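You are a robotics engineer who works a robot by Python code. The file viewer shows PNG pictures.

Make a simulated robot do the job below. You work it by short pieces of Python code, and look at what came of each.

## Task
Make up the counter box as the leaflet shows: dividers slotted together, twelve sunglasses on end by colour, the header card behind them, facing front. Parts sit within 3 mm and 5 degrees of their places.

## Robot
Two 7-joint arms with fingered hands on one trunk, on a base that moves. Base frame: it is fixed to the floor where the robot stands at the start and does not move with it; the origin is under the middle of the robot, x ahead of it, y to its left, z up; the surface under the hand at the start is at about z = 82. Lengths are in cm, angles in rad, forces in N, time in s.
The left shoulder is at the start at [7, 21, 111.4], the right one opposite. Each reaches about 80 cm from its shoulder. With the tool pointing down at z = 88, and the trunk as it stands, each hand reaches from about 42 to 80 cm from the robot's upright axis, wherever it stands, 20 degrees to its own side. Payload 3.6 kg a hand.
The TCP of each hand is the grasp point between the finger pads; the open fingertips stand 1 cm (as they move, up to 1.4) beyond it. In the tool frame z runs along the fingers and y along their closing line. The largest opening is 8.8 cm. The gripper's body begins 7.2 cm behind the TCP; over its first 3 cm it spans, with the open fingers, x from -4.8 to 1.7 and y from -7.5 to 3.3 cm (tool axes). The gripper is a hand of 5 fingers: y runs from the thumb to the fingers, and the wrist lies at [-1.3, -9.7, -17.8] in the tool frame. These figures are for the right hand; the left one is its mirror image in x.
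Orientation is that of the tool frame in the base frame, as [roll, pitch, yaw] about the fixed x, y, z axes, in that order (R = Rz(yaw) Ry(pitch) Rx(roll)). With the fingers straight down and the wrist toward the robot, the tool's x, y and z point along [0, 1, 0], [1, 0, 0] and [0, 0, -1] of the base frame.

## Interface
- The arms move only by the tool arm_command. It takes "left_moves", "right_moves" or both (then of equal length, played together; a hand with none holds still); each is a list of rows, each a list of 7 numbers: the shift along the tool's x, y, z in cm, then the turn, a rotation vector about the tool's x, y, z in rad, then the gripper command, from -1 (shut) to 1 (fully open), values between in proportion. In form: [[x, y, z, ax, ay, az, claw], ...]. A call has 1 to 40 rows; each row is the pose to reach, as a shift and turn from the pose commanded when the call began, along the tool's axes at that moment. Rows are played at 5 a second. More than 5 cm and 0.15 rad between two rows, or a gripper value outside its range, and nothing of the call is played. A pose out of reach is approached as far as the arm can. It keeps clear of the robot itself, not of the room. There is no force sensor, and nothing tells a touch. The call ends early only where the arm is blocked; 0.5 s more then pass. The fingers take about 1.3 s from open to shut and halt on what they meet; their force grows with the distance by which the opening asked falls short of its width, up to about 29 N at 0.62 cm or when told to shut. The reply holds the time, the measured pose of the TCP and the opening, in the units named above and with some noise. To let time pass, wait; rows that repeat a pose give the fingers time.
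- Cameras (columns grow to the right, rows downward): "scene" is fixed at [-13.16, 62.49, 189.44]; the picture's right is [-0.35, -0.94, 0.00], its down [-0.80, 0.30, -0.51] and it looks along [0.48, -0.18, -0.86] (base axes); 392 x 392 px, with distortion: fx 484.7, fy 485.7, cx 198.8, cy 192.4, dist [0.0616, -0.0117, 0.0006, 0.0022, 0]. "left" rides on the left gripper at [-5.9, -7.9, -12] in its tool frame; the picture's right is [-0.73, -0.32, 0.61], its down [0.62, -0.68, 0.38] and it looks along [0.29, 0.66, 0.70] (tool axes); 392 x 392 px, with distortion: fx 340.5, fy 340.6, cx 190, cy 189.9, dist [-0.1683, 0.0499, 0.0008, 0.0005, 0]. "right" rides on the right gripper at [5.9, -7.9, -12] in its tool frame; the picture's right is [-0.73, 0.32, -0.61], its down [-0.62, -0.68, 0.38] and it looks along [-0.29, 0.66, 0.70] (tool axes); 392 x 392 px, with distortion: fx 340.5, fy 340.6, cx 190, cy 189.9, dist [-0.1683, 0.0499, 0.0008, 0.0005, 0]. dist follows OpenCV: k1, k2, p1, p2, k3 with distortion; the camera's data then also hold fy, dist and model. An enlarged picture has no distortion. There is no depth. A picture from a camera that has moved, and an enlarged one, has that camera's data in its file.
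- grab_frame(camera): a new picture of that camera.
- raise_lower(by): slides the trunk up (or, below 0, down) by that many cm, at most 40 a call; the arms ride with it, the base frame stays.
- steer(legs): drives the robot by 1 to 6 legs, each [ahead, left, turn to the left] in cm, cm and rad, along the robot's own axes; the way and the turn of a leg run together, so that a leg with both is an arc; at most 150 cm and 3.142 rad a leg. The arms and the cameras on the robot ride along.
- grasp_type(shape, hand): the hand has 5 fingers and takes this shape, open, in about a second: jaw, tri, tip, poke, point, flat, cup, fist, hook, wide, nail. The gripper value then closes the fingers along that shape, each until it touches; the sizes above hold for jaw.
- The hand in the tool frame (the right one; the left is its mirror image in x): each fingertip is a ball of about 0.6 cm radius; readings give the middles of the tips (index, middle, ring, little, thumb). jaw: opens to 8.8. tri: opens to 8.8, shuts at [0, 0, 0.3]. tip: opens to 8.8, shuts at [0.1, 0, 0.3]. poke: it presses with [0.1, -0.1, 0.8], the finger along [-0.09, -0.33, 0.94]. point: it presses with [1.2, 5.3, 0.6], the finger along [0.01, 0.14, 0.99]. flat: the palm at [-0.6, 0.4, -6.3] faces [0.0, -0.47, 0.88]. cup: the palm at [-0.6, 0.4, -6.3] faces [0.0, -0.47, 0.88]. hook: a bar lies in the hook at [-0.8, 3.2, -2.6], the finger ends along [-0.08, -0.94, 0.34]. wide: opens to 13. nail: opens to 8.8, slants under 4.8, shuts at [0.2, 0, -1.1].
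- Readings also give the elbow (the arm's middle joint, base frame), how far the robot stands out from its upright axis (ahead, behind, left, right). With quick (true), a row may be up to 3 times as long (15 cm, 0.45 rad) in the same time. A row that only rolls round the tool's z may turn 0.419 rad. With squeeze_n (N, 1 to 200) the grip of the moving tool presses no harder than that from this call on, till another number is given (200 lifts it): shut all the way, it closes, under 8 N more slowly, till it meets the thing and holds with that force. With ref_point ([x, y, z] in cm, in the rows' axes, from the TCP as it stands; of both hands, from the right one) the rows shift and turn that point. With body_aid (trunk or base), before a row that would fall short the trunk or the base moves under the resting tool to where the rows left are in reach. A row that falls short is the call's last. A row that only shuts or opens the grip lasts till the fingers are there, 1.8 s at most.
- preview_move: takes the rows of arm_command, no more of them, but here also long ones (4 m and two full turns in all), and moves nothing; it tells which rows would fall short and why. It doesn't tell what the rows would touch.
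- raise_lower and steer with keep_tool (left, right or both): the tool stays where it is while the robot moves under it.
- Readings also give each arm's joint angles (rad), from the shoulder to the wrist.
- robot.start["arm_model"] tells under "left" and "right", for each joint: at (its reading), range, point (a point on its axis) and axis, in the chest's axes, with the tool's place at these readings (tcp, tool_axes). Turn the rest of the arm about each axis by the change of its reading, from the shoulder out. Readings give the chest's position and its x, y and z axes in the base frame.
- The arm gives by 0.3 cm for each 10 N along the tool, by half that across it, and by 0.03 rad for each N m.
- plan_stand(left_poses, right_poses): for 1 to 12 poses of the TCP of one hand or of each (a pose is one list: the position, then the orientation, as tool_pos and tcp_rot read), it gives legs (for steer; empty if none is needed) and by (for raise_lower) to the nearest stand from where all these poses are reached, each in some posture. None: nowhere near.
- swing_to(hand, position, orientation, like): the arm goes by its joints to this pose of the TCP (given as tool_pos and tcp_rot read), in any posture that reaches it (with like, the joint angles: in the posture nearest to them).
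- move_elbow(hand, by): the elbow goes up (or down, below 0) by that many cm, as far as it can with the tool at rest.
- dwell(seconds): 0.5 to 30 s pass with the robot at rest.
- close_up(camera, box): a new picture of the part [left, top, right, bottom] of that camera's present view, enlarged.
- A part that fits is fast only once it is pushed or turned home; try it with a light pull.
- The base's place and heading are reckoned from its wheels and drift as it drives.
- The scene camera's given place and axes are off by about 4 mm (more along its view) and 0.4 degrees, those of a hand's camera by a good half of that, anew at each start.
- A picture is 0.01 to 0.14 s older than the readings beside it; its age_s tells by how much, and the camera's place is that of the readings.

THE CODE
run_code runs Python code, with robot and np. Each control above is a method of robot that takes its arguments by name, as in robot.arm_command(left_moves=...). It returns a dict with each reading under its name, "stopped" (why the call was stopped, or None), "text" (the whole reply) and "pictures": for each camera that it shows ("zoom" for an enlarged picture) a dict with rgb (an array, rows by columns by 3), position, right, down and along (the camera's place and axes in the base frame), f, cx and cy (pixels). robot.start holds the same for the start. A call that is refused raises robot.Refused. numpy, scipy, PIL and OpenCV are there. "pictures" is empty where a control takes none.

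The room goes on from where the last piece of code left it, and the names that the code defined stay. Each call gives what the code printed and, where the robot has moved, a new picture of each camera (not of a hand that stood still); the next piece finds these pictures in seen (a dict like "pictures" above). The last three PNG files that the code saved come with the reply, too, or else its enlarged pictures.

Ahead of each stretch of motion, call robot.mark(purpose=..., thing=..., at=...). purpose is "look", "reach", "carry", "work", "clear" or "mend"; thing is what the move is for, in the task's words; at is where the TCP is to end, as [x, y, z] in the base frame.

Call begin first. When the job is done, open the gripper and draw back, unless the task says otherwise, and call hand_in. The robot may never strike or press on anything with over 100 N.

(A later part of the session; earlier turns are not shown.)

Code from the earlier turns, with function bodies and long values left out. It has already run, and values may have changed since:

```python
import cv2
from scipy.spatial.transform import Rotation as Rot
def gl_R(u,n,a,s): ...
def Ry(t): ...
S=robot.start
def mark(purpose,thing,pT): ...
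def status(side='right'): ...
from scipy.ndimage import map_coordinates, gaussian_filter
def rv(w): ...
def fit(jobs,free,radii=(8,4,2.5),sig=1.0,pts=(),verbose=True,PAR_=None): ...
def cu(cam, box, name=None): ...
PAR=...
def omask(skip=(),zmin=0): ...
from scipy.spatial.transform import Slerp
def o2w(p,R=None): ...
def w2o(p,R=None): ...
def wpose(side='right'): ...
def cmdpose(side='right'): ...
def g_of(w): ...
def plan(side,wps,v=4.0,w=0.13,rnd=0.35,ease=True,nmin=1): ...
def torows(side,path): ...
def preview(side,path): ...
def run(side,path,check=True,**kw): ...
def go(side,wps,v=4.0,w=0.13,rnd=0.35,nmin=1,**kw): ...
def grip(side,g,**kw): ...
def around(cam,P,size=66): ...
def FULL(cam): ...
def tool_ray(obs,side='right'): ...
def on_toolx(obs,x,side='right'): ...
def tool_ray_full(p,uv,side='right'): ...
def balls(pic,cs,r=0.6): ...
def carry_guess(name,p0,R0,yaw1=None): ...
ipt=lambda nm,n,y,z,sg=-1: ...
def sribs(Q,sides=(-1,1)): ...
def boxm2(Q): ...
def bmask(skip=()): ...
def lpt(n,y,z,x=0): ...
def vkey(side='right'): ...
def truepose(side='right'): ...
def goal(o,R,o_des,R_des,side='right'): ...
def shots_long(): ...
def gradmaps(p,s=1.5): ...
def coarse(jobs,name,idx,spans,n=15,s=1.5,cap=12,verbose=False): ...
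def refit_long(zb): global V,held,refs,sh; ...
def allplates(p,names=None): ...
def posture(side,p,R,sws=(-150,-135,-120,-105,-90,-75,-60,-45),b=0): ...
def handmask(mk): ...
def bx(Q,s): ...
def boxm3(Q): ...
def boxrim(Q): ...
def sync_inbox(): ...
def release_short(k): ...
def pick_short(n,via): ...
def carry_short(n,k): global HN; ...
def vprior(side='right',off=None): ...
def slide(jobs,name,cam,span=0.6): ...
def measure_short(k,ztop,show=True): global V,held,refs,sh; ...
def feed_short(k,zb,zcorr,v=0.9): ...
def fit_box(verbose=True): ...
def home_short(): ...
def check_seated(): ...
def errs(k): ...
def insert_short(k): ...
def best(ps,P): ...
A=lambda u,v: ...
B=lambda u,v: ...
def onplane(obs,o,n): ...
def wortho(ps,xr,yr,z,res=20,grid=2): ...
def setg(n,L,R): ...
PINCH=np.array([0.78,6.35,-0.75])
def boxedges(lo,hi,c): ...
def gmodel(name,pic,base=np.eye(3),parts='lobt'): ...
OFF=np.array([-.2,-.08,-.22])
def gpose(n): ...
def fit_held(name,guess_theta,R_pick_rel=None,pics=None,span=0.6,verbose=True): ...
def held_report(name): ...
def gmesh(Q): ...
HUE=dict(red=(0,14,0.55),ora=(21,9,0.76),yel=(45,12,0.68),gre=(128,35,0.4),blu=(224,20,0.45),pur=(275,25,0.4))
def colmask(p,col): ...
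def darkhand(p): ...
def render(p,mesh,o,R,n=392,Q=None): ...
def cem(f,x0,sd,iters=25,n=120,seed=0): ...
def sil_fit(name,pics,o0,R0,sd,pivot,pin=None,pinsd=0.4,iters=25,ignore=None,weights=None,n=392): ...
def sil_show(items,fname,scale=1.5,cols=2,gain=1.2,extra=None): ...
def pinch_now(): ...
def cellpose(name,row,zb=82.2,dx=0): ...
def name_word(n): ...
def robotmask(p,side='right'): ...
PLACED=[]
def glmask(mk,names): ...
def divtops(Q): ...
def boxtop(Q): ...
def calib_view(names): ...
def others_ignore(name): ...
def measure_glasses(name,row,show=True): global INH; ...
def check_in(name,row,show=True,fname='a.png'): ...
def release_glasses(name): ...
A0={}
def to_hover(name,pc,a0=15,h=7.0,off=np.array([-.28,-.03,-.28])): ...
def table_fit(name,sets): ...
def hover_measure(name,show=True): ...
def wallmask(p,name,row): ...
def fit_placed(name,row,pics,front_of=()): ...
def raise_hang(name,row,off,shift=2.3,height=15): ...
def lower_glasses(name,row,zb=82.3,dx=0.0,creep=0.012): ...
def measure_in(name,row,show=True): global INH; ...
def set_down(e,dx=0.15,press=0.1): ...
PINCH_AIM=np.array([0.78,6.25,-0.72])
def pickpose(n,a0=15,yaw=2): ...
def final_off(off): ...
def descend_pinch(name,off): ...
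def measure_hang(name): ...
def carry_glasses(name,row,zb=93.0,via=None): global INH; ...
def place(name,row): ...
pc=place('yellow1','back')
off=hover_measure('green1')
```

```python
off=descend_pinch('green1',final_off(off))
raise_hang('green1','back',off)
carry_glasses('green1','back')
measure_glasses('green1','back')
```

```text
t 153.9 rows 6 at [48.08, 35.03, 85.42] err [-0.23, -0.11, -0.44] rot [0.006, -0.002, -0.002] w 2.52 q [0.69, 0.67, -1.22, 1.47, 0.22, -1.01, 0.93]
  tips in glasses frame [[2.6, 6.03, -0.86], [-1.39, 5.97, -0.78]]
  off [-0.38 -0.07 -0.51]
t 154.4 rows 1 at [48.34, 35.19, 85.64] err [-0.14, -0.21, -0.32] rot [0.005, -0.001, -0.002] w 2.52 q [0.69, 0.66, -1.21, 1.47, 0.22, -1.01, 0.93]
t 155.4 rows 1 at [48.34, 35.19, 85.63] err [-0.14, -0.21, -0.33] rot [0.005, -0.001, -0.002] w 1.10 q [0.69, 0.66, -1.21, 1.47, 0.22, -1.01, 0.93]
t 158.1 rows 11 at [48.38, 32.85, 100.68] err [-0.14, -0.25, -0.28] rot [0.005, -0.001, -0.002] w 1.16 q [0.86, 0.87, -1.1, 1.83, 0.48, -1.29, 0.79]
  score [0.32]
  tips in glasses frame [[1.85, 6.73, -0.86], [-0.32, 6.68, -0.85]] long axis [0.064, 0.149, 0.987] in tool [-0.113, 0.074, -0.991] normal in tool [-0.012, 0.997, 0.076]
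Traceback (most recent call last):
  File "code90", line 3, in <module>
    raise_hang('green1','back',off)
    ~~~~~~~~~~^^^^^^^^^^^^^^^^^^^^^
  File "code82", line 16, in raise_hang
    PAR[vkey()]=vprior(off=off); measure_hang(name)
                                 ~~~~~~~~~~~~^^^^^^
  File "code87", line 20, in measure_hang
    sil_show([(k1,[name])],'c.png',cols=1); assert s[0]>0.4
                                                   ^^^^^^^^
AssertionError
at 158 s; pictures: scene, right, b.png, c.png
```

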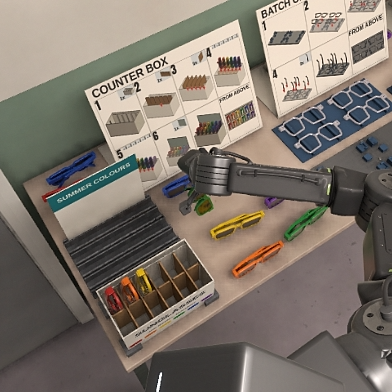

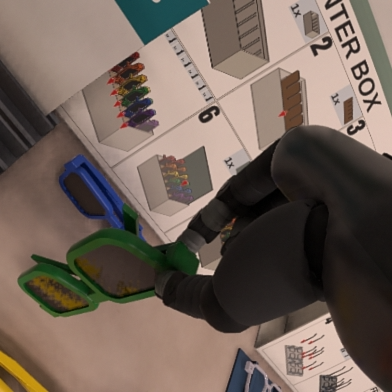

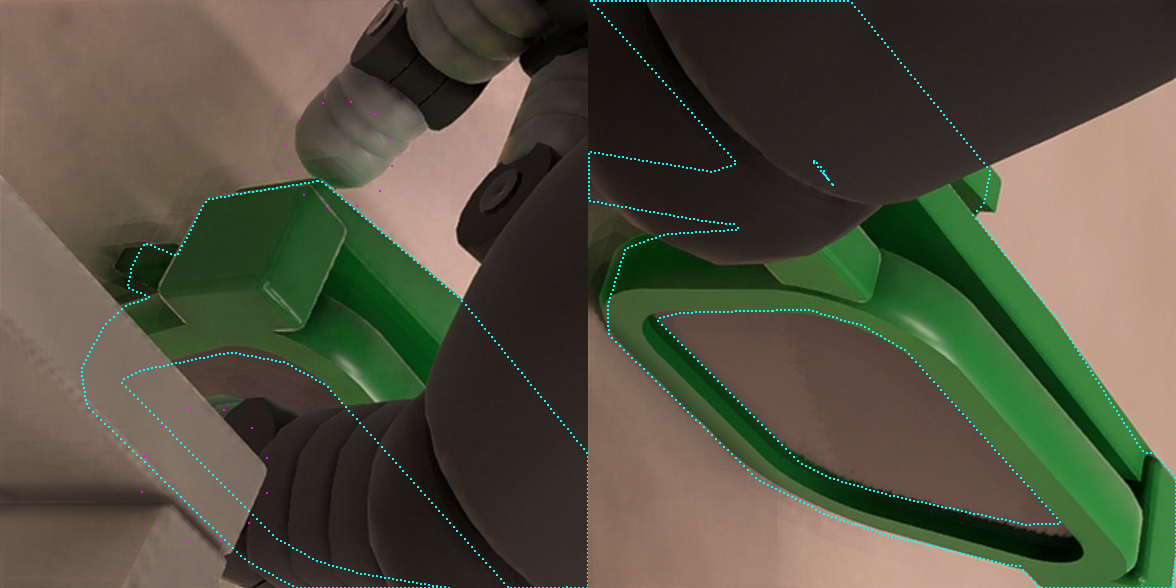

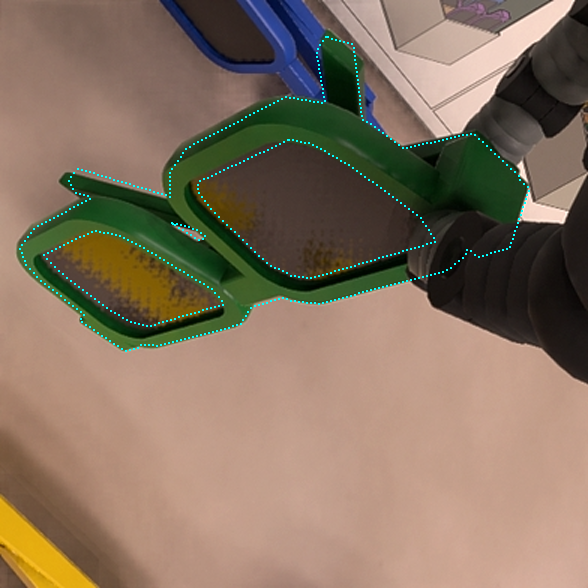

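```python
HUE['gre']=(118,45,0.3); HUE['blu']=(228,22,0.38); HUE['pur']=(280,28,0.35)
PINCH_AIM=np.array([0.78,6.18,-0.72])
def descend_pinch(name,off):
    p,R=pickpose(name,A0[name]); pcmd=p-off
    go('right',[(pcmd-R[:,2]*3.0,R,None),(pcmd,R,None)],v=[2,1.3])
    V=vkey(); PAR[V]=vprior(off=off); vp=PAR[V].copy(); o,Rg=gpose(name)
    qs=[around('right',p,130),around('right',o+Rg@[0.5,-4,-2],90)]; jr=[(q,gmodel(name,q),handmask(None)) for q in qs]
    coarse(jr,V,(0,1,2),(.3,.3,.1),n=21,s=2.5); fit(jr,{V:(vp,[.12,.12,.08,.003,.003,.003])},radii=(7,4),sig=3,verbose=False)
    pt,Rt=truepose(); tips=np.array(S['right_fingertips'])[[0,4]]@Rt.T+pt; t=(tips-o)@Rg; print('  tips in glasses frame',t.round(2).tolist())
    sil_show([(q,[name]) for q in qs],'b.png',extra=lambda q:balls(q,tips))
    m=t.mean(0)-PINCH_AIM; off2=pt-cmdpose()[0]; print('  off',off2)
    assert np.abs(m).max()<0.55, m
    if abs(m[1])>0.26 or abs(m[2])>0.28:
        pc,Rc,g=cmdpose(); run('right',[(pc-Rg@m,Rc,g)])
    return off2
measure_hang('green1')
carry_glasses('green1','back')
measure_glasses('green1','back')
```

```text
score [0.67]
  tips in glasses frame [[2.01, 6.53, -0.75], [-0.16, 6.49, -0.72]] long axis [0.061, 0.155, 0.986] in tool [-0.107, 0.072, -0.992] normal in tool [-0.021, 0.997, 0.074]
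t 161.3 rows 14 at [39.62, 49.75, 106.82] err [-0.16, -0.14, -0.26] rot [0.002, -0.006, -0.002] w 0.98 q [1.0, 0.8, -1.1, 1.85, 1.61, -1.11, -0.75]
  view [-0.086, -0.101, -0.102, -0.001, 0.002, -0.0] 2
  scores [0.77] [0.75, 0.81] lower end error [ 0.74 -0.26 11.01] turn [-0.032, -0.069, 0.035]
  tips in glasses frame [[1.76, 6.3, -0.74], [-0.17, 6.24, -0.62]] long axis [-0.07, 0.031, 0.997] in tool [-0.009, 0.102, -0.995] normal in tool [0.014, 0.995, 0.102]
at 161 s; pictures: scene, right, c.png, a.png
```

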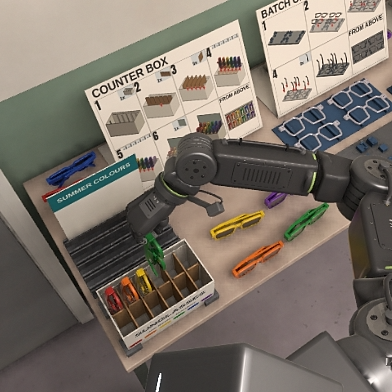

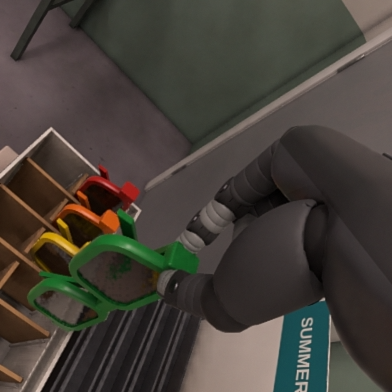

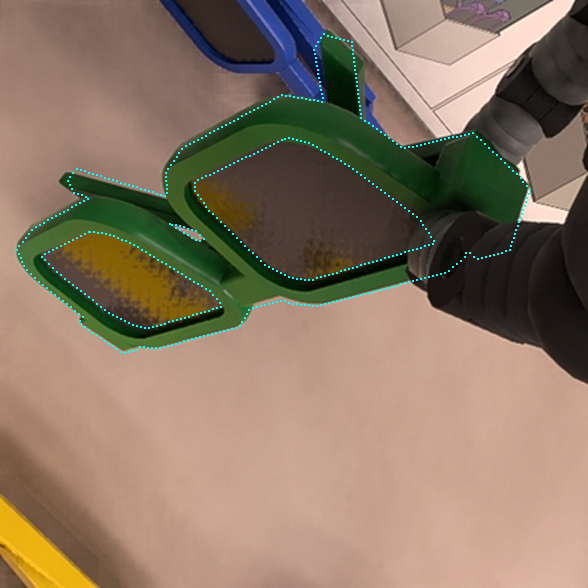

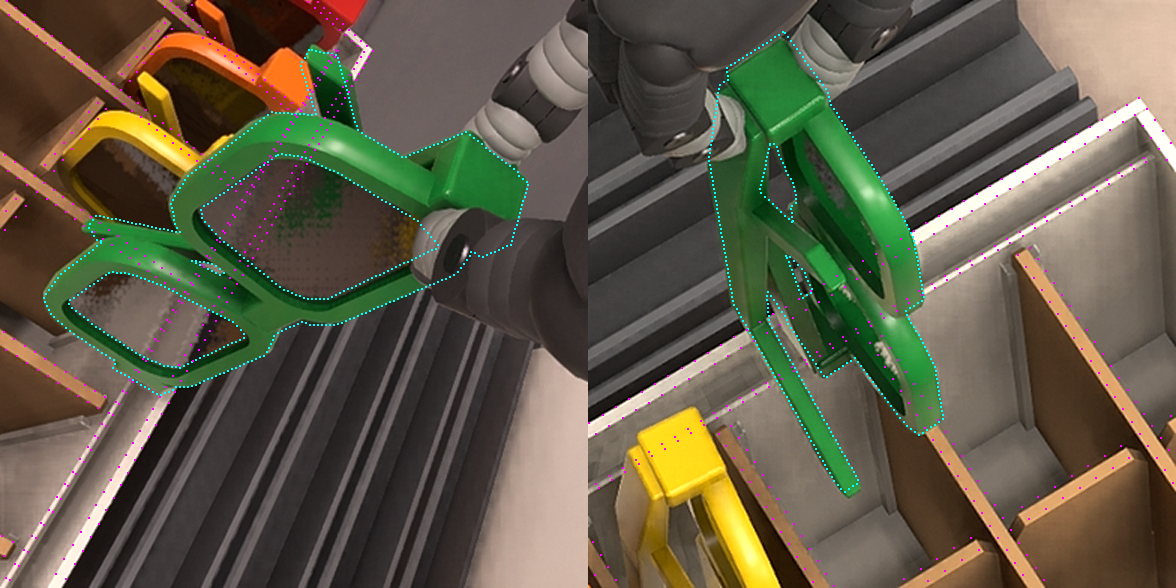

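```python
def place(name,row,creep=0.018):
    lower_glasses(name,row,zb=82.4,dx=0.1,creep=creep)
    e,t=measure_in(name,row); assert np.abs(e[:2]).max()<0.5 and e[2]<0.6, e
    set_down(e,dx=0.12); return release_glasses(name)
pc=place('green1','back')
to_hover('blue1',pc)
off=hover_measure('blue1')
fit_box(False)
def leanpose(name,row,base):
    od,Rd=cellpose(name,row); piv=np.array([0.6,-6.97,-1.4]); lean=(0.45+base)/(9.3 if row=='back' else 10.04)
    R=Ry(-lean)@Rd; o=od+Rd@piv+[base,0,0]-R@piv; PAR[name]=np.concatenate([o,Rot.from_matrix(R).as_rotvec()])
for n in PLACED: leanpose(n,'back',0.15)
ks=[around('scene',gpose(n)[0]+[-2.2,1,0],33) for n in PLACED]
sil_show([(k,[n]) for k,n in zip(ks,PLACED)],'c.png',extra=lambda q:boxtop(PAR),gain=1.4)
```

```text
t 163.9 rows 11 at [39.81, 49.62, 95.78] err [-0.14, -0.11, -0.39] rot [-0.002, -0.005, -0.003] w 0.99 q [0.84, 0.72, -1.15, 1.62, 1.63, -0.99, -0.95]
  view [-0.152, -0.093, -0.183, -0.002, 0.003, -0.0] 3
  scores [0.47, 0.33] foot error [ 0.08 -0.12  0.04] top error [0.02 0.05 0.03] turn [-0.013, -0.006, -0.039]
  tips in glasses frame [[1.67, 6.33, -0.8], [-0.29, 6.2, -0.71]] long axis [-0.005, 0.013, 1.0] in tool [0.016, 0.112, -0.994] normal in tool [-0.025, 0.993, 0.112]
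t 164.6 rows 2 at [39.87, 49.8, 95.78] err [-0.08, -0.05, -0.25] rot [-0.002, -0.005, -0.003] w 0.99 q [0.84, 0.71, -1.16, 1.61, 1.62, -0.99, -0.95]
t 166.2 rows 1 at [39.85, 49.79, 95.79] err [-0.09, -0.06, -0.24] rot [-0.002, -0.005, -0.003] w 1.98 q [0.84, 0.71, -1.16, 1.61, 1.62, -0.99, -0.95]
t 169.9 rows 16 at [58.66, 37.36, 92.21] err [-0.13, -0.36, -0.28] rot [0.005, -0.002, 0.003] w 2.55 q [0.93, 0.42, -1.15, 1.1, 0.36, -1.07, 0.77]
  off [-0.12 -0.25 -0.33]
at 170 s; pictures: scene, right, a.png, b.png, c.png
```

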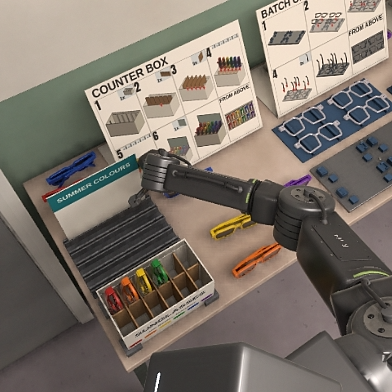

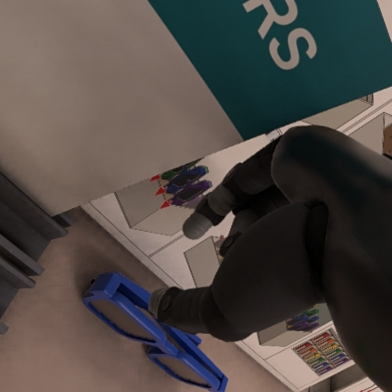

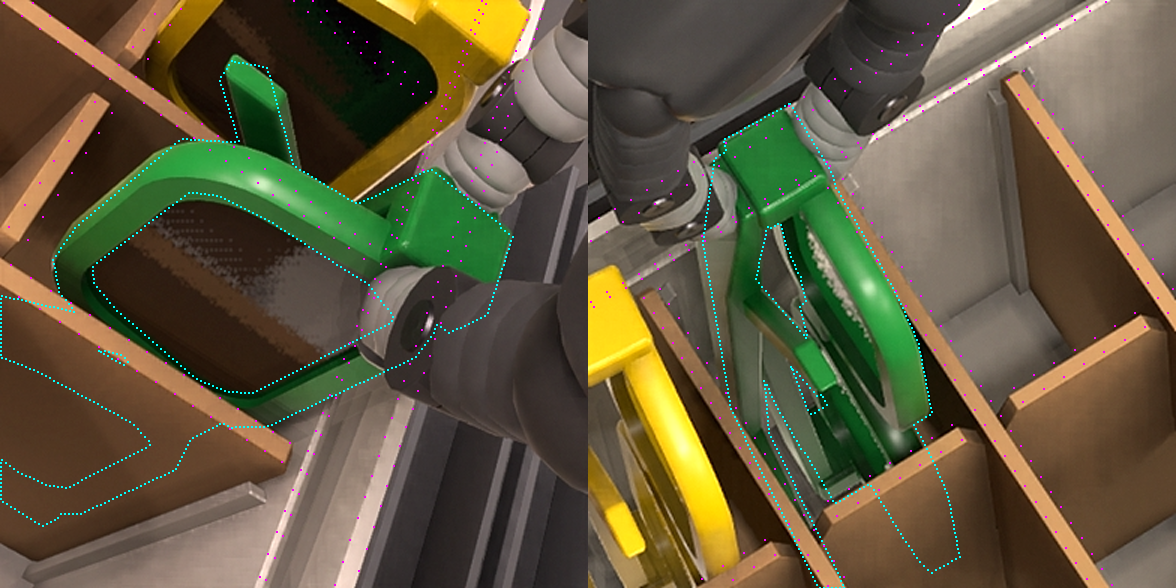

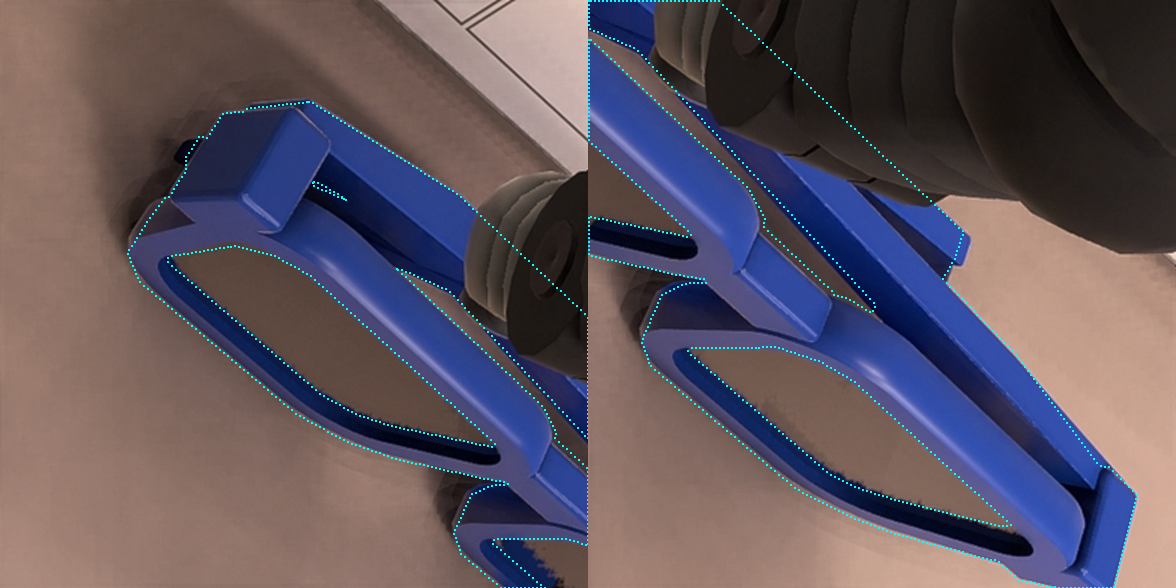

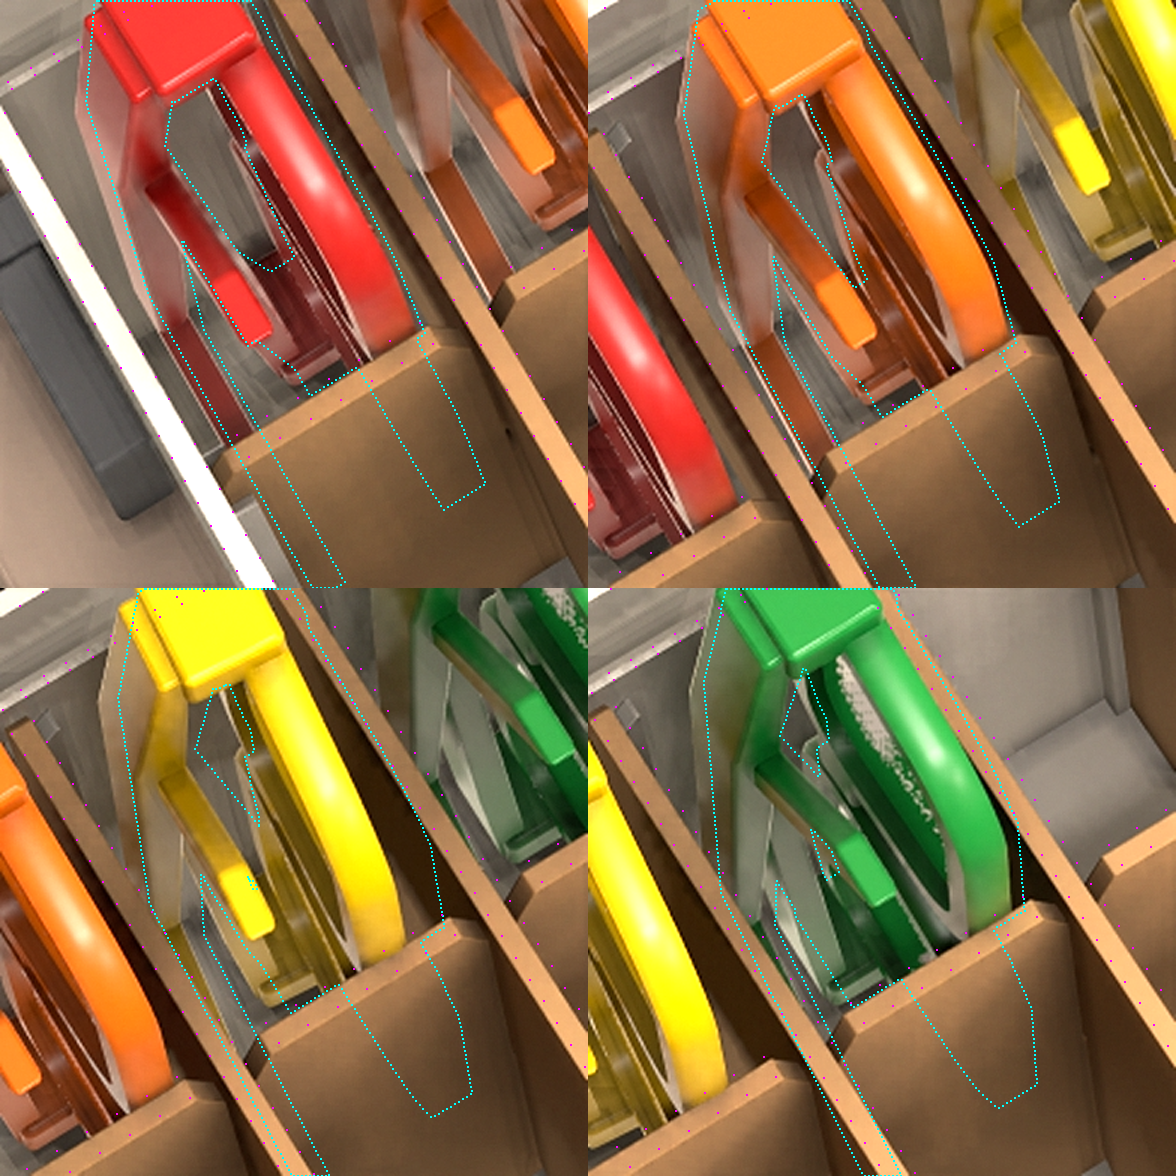

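```python
def fit_placed(name,row,pics,front_of=(),quiet=False):
    mesh=gmesh(PAR); od,Rd=cellpose(name,row); data=[]
    for p in pics:
        cm=colmask(p,name[:3]); w=(~wallmask(p,name,row)).astype(np.float32)
        if p['cam']=='right': w[darkhand(p)]=0
        if '_rm' in p: w[p['_rm']&(cm<0.5)]=0
        for n in front_of: w[cv2.dilate(render(p,mesh,*gpose(n)),np.ones((7,7),np.uint8))>0]=0
        xx,xy,yy=gradmaps(p,1.6); lum=gaussian_filter(p['rgb'].astype(np.float32).mean(2),4)+25; g=np.sqrt(np.minimum(np.sqrt(xx+yy)/lum,0.12)/0.12)*w; w[:2]=w[-2:]=0; w[:,:2]=w[:,-2:]=0
        im=render(p,mesh,od,Rd); ed=cv2.morphologyEx(im,cv2.MORPH_GRADIENT,np.ones((2,2),np.uint8))>0
        data.append((p,(2*cm-0.6)*w/max((im*w).sum()/255,300),(g-0.45)*w/max((ed*w).sum(),50)))
    piv=np.array([0.6,-6.97,-1.4]); Vv=mesh[0]; xf,zf=(35.76,91.5) if row=='back' else (30.38,92.24); xf=bx(PAR,[xf,od[1],0])[0]
    def pose_(x):
        R=rv(x[2:])@Rd; o=od+Rd@piv+[x[0],x[1],0]-R@piv; o=o+[0,0,82.2-(Vv@R.T+o)[:,2].min()]; return o,R
    def gap(o,R):
        yl=zf-o[2]; return min((o+R@[xx_,yl,-4.04])[0] for xx_ in (0.05,0.55))-xf
    def cost(x):
        o,R=pose_(x); c=0.02*(gap(o,R)/0.08)**2+0.01*(x[2]/0.02)**2
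        for p,a,b in data:
            im=render(p,mesh,o,R); ed=cv2.morphologyEx(im,cv2.MORPH_GRADIENT,np.ones((2,2),np.uint8))>0
            c-=0.5*a[im>0].sum()+1.5*b[ed].sum()
        return c
    x,c=cem(cost,np.array([0.25,0.05,0,-0.075,0]),[.12,.15,.01,.015,.05],22); o,R=pose_(x); PAR[name]=np.concatenate([o,Rot.from_matrix(R).as_rotvec()])
    cen=np.array([1.2,0,-1.97]); e=o+R@cen-od-Rd@cen
    print(name,row,'base',x[:2].round(2),'centre',e.round(2),'|%.2f|'%np.linalg.norm(e),'turn deg',np.degrees(x[2:]).round(1),'total',np.degrees(np.linalg.norm(x[2:])).round(1),'gap %.2f score %.2f'%(gap(o,R),-c))
    return e,x
ks=[around('scene',gpose(n)[0]+[-1.5,1,2],36) for n in PLACED]
for k,n in zip(ks,PLACED): fit_placed(n,'back',[k])
sil_show([(k,[n]) for k,n in zip(ks,PLACED)],'c.png',extra=lambda q:boxtop(PAR),gain=1.3)
```

```text
red1 back base [0.36 0.09] centre [-0.24  0.09 -0.07] |0.27| turn deg [-0.2 -4.8  1.7] total 5.1 gap 0.07 score 1.01
orange2 back base [0.35 0.05] centre [-0.24  0.05 -0.07] |0.26| turn deg [-0.2 -4.8  1.4] total 5.0 gap 0.06 score 0.88
yellow1 back base [0.33 0.18] centre [-0.19  0.29 -0.07] |0.35| turn deg [-0.4 -4.7 -4.3] total 6.4 gap 0.03 score 0.90
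green1 back base [0.32 0.13] centre [-0.24  0.16 -0.07] |0.29| turn deg [-0.3 -4.5  0.3] total 4.6 gap 0.07 score 0.84
at 170 s; pictures: c.png
```

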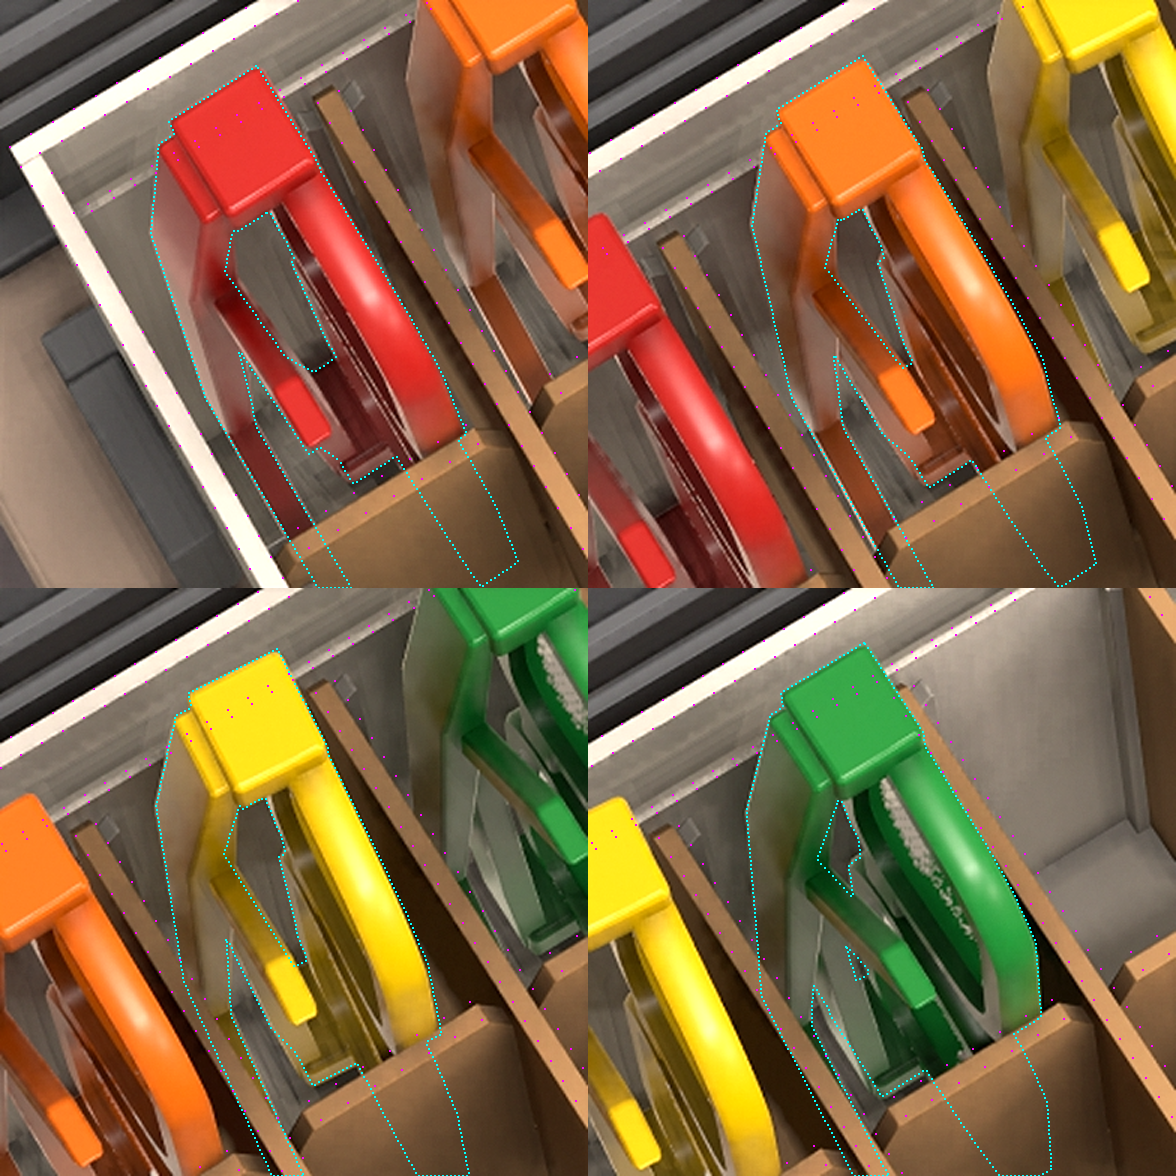

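```python
off=descend_pinch('blue1',final_off(off))
raise_hang('blue1','back',off)
```

```text
t 171.4 rows 6 at [58.43, 35.85, 85.38] err [-0.27, 0.05, -0.46] rot [0.003, -0.0, -0.004] w 2.55 q [0.87, 0.33, -1.15, 0.82, 0.31, -0.85, 0.77]
  tips in glasses frame [[2.78, 6.24, -0.89], [-1.44, 6.1, -0.79]]
  off [-0.36  0.15 -0.5 ]
t 172.6 rows 1 at [58.44, 35.84, 85.4] err [-0.25, 0.04, -0.44] rot [0.003, -0.0, -0.004] w 1.15 q [0.87, 0.33, -1.15, 0.82, 0.3, -0.85, 0.77]
t 175.2 rows 11 at [58.26, 33.3, 100.51] err [-0.2, -0.2, -0.33] rot [0.003, -0.002, -0.003] w 1.13 q [1.02, 0.59, -1.11, 1.32, 0.5, -1.22, 0.69]
  score [0.5]
  tips in glasses frame [[1.77, 6.55, -1.07], [-0.49, 6.4, -0.98]] long axis [0.055, 0.259, 0.964] in tool [0.005, 0.047, -0.999] normal in tool [0.015, 0.999, 0.047]
at 175 s; pictures: scene, right, b.png, c.png
```

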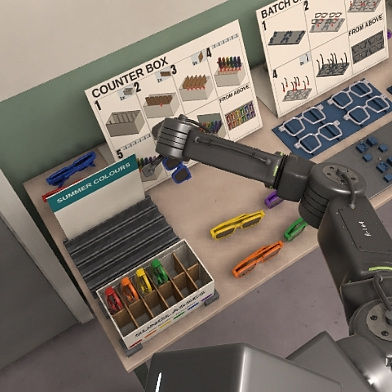

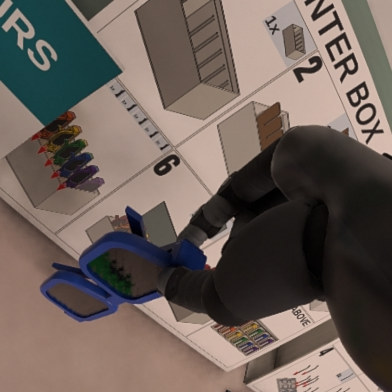

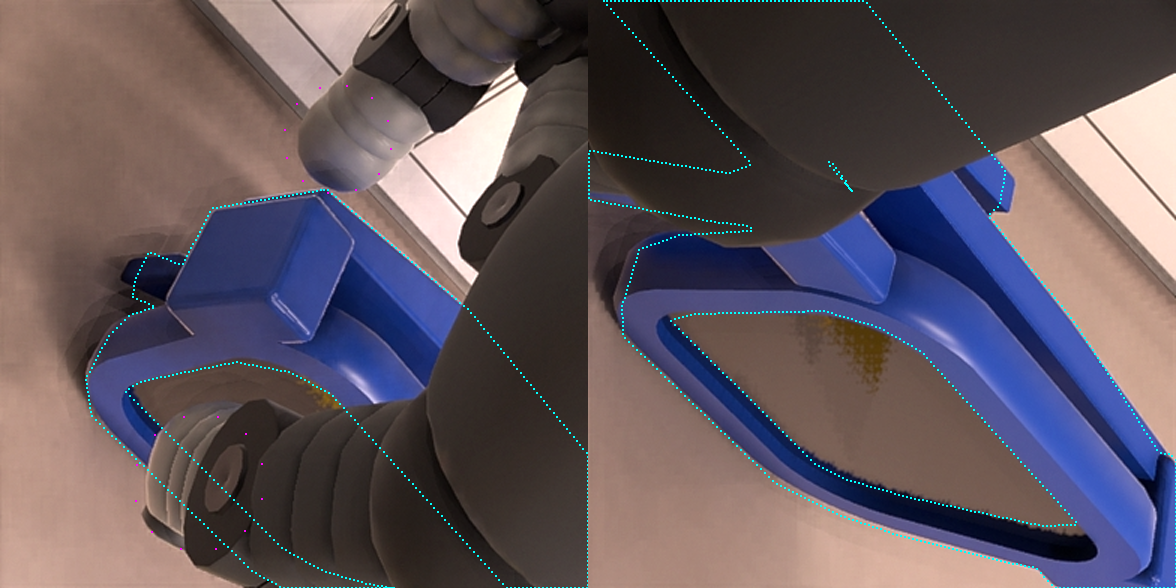

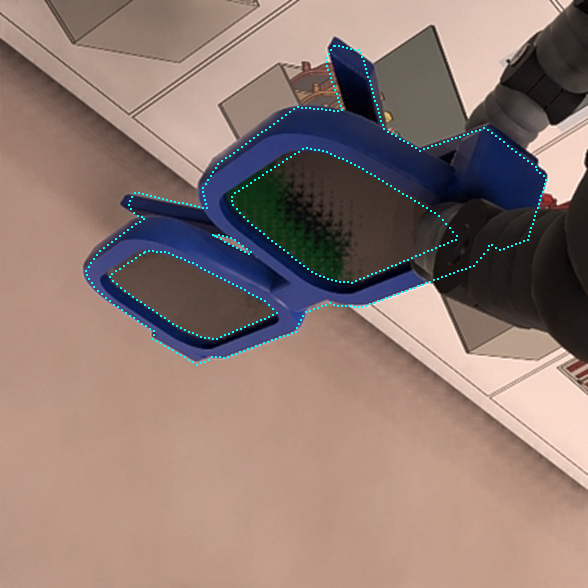

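```python
SQ=9
def carry_glasses(name,row,zb=93.0,via=None):
    global INH
    o,R=gpose(name); pt,Rt=truepose(); INH=(Rt.T@(o-pt),Rt.T@R)
    pin=INH[0]+INH[1]@PINCH; dR=rv([0.5*(0.08-INH[1][1,1]),-0.03,0]); INH=(pin+dR@(INH[0]-pin),dR@INH[1])
    od,Rd=cellpose(name,row,zb); Rg_=Rd@INH[1].T; pg=od-Rg_@INH[0]-OFF+[0,0.15,0.1]; pc,Rc,_=cmdpose()
    mark('carry',name_word(name)+' sunglasses',pg-[0,0,zb-82.2])
    zt=pg[2]+1.0; sl=Slerp([0,1],Rot.from_matrix([Rc,Rg_]))
    d=np.linalg.norm((pg-pc)[:2]); f=min(0.35,max(0.0,(38.0-pc[1]-4)/max(d,1)))
    wp=[([*(pc+f*(pg-pc))[:2],zt],sl(max(f,0.25)).as_matrix(),None)] if via is None else via(pc,pg,sl)
    go('right',wp+[([*(pg+0.08*(pc-pg))[:2],zt],Rg_,None),(pg,None,None)],v=[3.5]*len(wp)+[4,1.5],w=0.145,squeeze_n=SQ)
carry_glasses('blue1','back')
measure_glasses('blue1','back')
```

```text
t 178.6 rows 15 at [39.41, 45.51, 106.75] err [-0.09, -0.22, -0.27] rot [0.004, -0.003, -0.004] w 1.09 q [0.98, 0.86, -1.05, 1.78, 1.74, -1.2, -0.8]
  view [0.025, -0.184, -0.07, -0.002, 0.001, -0.001] 3
  scores [0.56] [0.53, 0.67] lower end error [-0.52 -0.17 11.21] turn [0.002, 0.044, 0.008]
  tips in glasses frame [[1.65, 6.19, -0.99], [-0.21, 6.18, -0.89]] long axis [0.044, -0.002, 0.999] in tool [-0.009, 0.063, -0.998] normal in tool [0.024, 0.998, 0.062]
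at 179 s; pictures: scene, right, a.png
```

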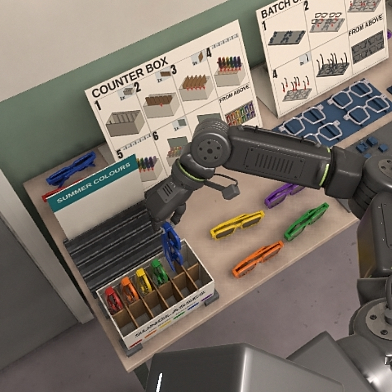

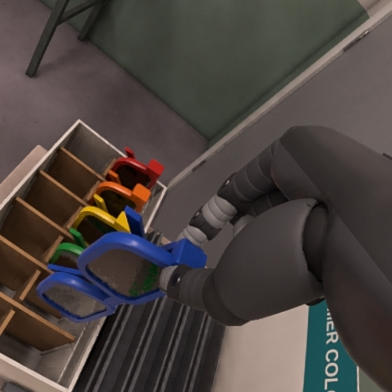

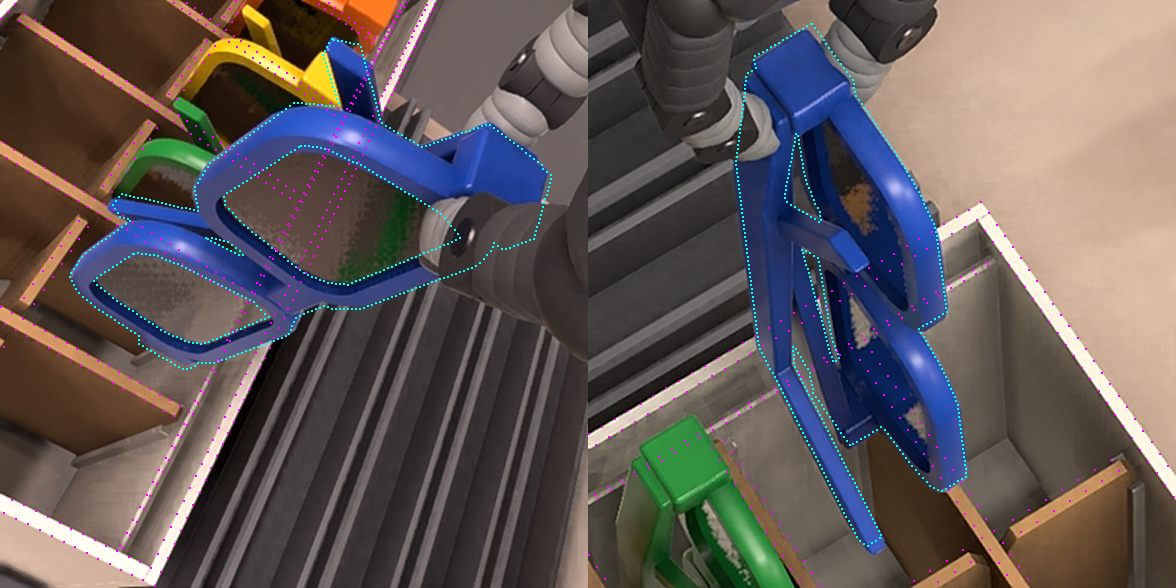

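```python
lower_glasses('blue1','back',zb=82.35,dx=0.1,creep=0.0)
e,t=measure_in('blue1','back',show=False); ka=around('scene',cellpose('blue1','back')[0]+[-2,1,1],36)
sil_a=PAR['blue1'].copy()
assert np.abs(e[:2]).max()<0.4 and e[2]<0.6
set_down(e,dx=0.1,press=0.2)
e,t=measure_in('blue1','back',show=False); kb=around('scene',cellpose('blue1','back')[0]+[-2,1,1],36)
PAR['tmp']=sil_a
sil_show([(ka,['tmp']),(kb,['blue1'])],'a.png',extra=lambda q:boxtop(PAR),gain=1.5)
```

```text
t 181.1 rows 10 at [39.3, 45.65, 95.61] err [-0.33, -0.18, -0.36] rot [0.001, 0.002, -0.004] w 1.09 q [0.79, 0.8, -1.1, 1.65, 1.62, -1.02, -0.99]
  view [-0.215, -0.094, -0.189, -0.001, 0.004, -0.002] 3
  scores [0.35, 0.19] foot error [-0.18 -0.25 -0.02] top error [-0.13 -0.1  -0.03] turn [-0.011, 0.004, 0.002]
  tips in glasses frame [[1.74, 6.17, -1.01], [-0.12, 6.14, -0.92]] long axis [0.004, 0.011, 1.0] in tool [-0.007, 0.073, -0.997] normal in tool [0.027, 0.997, 0.073]
t 181.7 rows 2 at [39.63, 45.88, 95.55] err [-0.28, -0.2, -0.22] rot [0.002, 0.003, -0.004] w 1.09 q [0.8, 0.78, -1.1, 1.63, 1.62, -1.02, -0.99]
  view [-0.079, -0.116, -0.129, 0.0, 0.003, -0.001] 3
  scores [0.36, 0.21] foot error [ 0.15 -0.08 -0.08] top error [ 0.27  0.13 -0.09] turn [-0.016, 0.009, 0.004]
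  tips in glasses frame [[1.76, 6.11, -0.99], [-0.11, 6.07, -0.9]] long axis [0.009, 0.016, 1.0] in tool [-0.013, 0.079, -0.997] normal in tool [0.029, 0.996, 0.079]
at 182 s; pictures: scene, right, a.png
```

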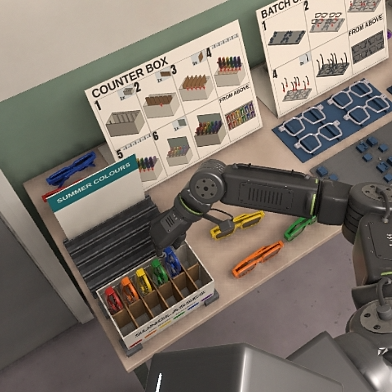

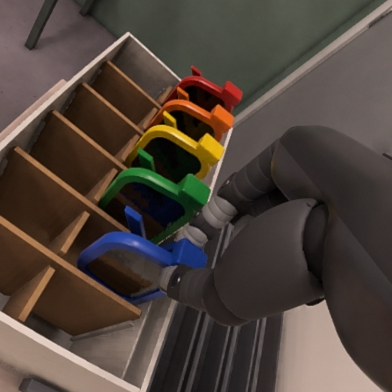

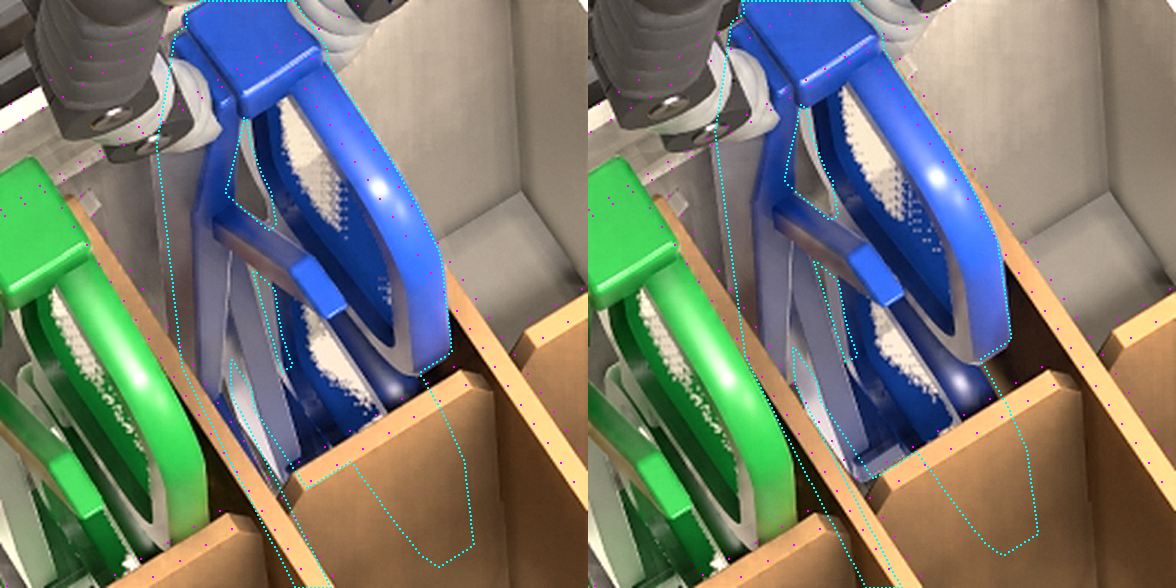

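```python
import inspect
names=['release_glasses','set_down','measure_in','lower_glasses','carry_glasses','raise_hang','descend_pinch','to_hover','hover_measure','final_off','fit_placed','measure_glasses','measure_hang','go','goal','cellpose','pickpose','leanpose']
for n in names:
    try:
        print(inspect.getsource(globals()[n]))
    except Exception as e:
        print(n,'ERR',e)
status()
```

```text
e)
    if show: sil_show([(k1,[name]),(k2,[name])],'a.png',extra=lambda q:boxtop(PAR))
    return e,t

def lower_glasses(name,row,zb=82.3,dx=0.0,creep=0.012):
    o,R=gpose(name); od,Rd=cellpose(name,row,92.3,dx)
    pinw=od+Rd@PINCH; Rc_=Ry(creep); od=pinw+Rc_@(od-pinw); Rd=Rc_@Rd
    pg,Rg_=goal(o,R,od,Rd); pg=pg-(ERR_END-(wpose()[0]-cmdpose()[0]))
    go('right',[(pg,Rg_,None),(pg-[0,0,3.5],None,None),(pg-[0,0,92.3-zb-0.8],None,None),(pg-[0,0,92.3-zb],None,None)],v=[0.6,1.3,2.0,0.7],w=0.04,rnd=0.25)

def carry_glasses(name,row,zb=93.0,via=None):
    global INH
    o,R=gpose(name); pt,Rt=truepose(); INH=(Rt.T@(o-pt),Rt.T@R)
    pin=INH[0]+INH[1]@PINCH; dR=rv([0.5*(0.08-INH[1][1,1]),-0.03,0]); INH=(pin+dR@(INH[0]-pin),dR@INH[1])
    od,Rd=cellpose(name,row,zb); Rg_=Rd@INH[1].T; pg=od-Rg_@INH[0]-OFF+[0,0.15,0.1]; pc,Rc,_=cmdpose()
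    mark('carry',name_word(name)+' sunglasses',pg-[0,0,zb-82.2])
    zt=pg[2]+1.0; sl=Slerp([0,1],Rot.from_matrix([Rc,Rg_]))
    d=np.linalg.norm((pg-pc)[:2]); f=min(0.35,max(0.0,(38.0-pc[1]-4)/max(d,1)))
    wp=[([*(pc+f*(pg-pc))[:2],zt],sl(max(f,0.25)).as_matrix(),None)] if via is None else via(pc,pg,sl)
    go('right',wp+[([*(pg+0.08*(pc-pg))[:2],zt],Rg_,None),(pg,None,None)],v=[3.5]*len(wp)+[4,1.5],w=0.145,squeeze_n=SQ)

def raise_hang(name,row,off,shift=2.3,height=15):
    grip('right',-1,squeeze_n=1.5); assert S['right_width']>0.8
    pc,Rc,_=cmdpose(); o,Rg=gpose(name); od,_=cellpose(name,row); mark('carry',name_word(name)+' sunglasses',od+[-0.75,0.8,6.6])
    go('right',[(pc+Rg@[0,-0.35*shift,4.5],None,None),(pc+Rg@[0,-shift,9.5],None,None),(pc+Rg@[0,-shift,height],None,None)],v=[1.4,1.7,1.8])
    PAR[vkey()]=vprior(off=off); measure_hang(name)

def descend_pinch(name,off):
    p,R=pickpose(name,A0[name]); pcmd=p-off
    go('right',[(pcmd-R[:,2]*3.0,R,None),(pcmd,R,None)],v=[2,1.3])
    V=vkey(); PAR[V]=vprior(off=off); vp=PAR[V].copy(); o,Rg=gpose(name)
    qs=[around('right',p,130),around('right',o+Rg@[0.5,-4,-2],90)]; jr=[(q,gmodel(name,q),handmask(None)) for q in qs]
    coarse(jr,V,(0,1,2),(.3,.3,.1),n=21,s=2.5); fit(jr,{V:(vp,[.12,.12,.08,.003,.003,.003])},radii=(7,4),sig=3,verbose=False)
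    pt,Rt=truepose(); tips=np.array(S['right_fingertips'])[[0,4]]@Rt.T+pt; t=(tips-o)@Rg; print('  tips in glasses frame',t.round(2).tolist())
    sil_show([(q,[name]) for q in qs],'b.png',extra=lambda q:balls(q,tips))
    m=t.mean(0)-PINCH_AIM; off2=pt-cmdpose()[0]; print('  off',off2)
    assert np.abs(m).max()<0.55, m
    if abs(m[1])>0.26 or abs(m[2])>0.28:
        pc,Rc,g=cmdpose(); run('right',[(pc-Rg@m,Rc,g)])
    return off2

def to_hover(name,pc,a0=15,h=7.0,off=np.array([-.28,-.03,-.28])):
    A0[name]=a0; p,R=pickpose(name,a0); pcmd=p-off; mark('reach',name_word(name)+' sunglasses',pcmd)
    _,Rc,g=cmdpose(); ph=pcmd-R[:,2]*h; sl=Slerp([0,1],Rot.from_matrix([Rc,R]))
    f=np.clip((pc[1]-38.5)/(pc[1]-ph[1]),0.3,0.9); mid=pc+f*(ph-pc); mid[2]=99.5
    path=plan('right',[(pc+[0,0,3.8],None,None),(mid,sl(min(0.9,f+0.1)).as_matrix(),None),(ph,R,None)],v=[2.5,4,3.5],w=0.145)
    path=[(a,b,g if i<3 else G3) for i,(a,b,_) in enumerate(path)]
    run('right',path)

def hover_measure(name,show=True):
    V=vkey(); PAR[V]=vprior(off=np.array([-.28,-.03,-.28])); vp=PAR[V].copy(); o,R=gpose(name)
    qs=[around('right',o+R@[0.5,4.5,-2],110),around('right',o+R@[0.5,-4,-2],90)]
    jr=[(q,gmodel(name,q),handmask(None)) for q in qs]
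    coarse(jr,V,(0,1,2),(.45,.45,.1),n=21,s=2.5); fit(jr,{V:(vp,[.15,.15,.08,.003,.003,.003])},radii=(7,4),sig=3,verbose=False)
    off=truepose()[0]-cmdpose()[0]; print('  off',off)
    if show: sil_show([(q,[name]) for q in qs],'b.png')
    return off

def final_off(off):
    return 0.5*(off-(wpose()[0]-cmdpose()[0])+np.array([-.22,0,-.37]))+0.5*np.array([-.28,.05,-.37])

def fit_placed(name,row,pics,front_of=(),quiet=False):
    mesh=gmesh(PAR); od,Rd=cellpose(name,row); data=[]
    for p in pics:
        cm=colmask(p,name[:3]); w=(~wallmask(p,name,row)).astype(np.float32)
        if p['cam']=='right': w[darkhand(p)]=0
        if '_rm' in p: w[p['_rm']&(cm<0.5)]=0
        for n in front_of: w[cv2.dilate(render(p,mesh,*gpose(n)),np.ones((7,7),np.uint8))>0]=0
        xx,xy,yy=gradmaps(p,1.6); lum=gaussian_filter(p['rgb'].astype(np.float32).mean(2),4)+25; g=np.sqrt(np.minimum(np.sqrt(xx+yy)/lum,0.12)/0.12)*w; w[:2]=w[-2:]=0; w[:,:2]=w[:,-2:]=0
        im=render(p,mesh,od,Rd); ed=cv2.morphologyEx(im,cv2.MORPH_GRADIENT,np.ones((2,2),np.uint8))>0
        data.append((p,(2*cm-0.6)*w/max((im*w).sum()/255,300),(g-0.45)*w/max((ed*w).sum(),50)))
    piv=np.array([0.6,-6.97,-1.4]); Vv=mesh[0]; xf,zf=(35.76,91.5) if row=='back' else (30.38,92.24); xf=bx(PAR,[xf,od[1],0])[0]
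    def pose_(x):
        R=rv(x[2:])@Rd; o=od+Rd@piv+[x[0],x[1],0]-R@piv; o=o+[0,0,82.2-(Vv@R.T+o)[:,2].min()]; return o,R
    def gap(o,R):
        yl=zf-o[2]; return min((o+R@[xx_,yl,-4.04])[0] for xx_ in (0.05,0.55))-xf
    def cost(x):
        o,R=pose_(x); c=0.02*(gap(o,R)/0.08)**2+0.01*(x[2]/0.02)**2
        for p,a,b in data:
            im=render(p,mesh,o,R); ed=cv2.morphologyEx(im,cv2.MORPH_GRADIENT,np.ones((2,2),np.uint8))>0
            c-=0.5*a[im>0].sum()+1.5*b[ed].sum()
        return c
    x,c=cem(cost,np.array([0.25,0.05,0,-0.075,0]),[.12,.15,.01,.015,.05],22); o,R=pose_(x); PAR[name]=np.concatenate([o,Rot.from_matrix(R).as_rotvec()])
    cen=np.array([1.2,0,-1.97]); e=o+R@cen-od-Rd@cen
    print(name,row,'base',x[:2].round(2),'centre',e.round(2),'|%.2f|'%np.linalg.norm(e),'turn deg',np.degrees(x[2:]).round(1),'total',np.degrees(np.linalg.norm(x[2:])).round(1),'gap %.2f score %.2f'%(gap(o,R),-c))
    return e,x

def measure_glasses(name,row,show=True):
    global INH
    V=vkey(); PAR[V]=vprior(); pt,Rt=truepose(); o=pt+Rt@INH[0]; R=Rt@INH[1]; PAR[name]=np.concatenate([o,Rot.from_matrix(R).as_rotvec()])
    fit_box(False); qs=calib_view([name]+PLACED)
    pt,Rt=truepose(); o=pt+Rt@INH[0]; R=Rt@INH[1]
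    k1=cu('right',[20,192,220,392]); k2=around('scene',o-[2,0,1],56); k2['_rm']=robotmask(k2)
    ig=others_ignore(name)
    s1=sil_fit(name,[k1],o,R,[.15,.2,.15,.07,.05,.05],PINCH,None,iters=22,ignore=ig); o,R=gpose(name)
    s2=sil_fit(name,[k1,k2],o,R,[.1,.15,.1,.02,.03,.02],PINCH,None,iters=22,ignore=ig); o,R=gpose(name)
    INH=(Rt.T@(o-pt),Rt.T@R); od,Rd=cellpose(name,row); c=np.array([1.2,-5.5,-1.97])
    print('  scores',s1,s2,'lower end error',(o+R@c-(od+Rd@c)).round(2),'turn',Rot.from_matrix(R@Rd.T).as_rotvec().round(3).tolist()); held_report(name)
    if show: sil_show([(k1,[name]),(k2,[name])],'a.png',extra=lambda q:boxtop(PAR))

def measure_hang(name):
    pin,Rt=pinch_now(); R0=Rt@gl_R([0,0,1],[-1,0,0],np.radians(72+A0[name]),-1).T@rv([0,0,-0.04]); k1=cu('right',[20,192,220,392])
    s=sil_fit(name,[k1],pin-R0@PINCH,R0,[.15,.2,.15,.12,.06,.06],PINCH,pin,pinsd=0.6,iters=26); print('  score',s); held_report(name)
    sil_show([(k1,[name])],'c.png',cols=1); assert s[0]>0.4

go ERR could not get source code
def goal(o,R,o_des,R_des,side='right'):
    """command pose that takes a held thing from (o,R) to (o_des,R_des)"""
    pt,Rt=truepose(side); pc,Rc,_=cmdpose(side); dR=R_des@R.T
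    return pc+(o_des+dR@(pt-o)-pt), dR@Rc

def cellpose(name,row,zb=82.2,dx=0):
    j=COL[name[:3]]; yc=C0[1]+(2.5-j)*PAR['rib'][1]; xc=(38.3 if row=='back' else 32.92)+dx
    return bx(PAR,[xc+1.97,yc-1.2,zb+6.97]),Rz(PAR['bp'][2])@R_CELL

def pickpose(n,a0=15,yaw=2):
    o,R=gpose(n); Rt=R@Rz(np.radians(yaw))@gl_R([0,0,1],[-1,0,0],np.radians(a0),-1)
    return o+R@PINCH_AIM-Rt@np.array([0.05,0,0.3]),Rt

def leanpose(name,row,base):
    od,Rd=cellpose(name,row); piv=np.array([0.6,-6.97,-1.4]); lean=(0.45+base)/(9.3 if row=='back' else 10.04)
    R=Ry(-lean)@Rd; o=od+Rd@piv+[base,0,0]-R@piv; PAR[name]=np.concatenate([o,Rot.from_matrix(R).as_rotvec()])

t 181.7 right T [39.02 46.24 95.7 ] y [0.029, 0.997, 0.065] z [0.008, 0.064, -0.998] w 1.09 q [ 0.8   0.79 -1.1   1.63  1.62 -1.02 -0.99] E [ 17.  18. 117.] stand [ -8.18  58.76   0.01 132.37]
at 182 s; pictures: none, as the robot has not moved
```

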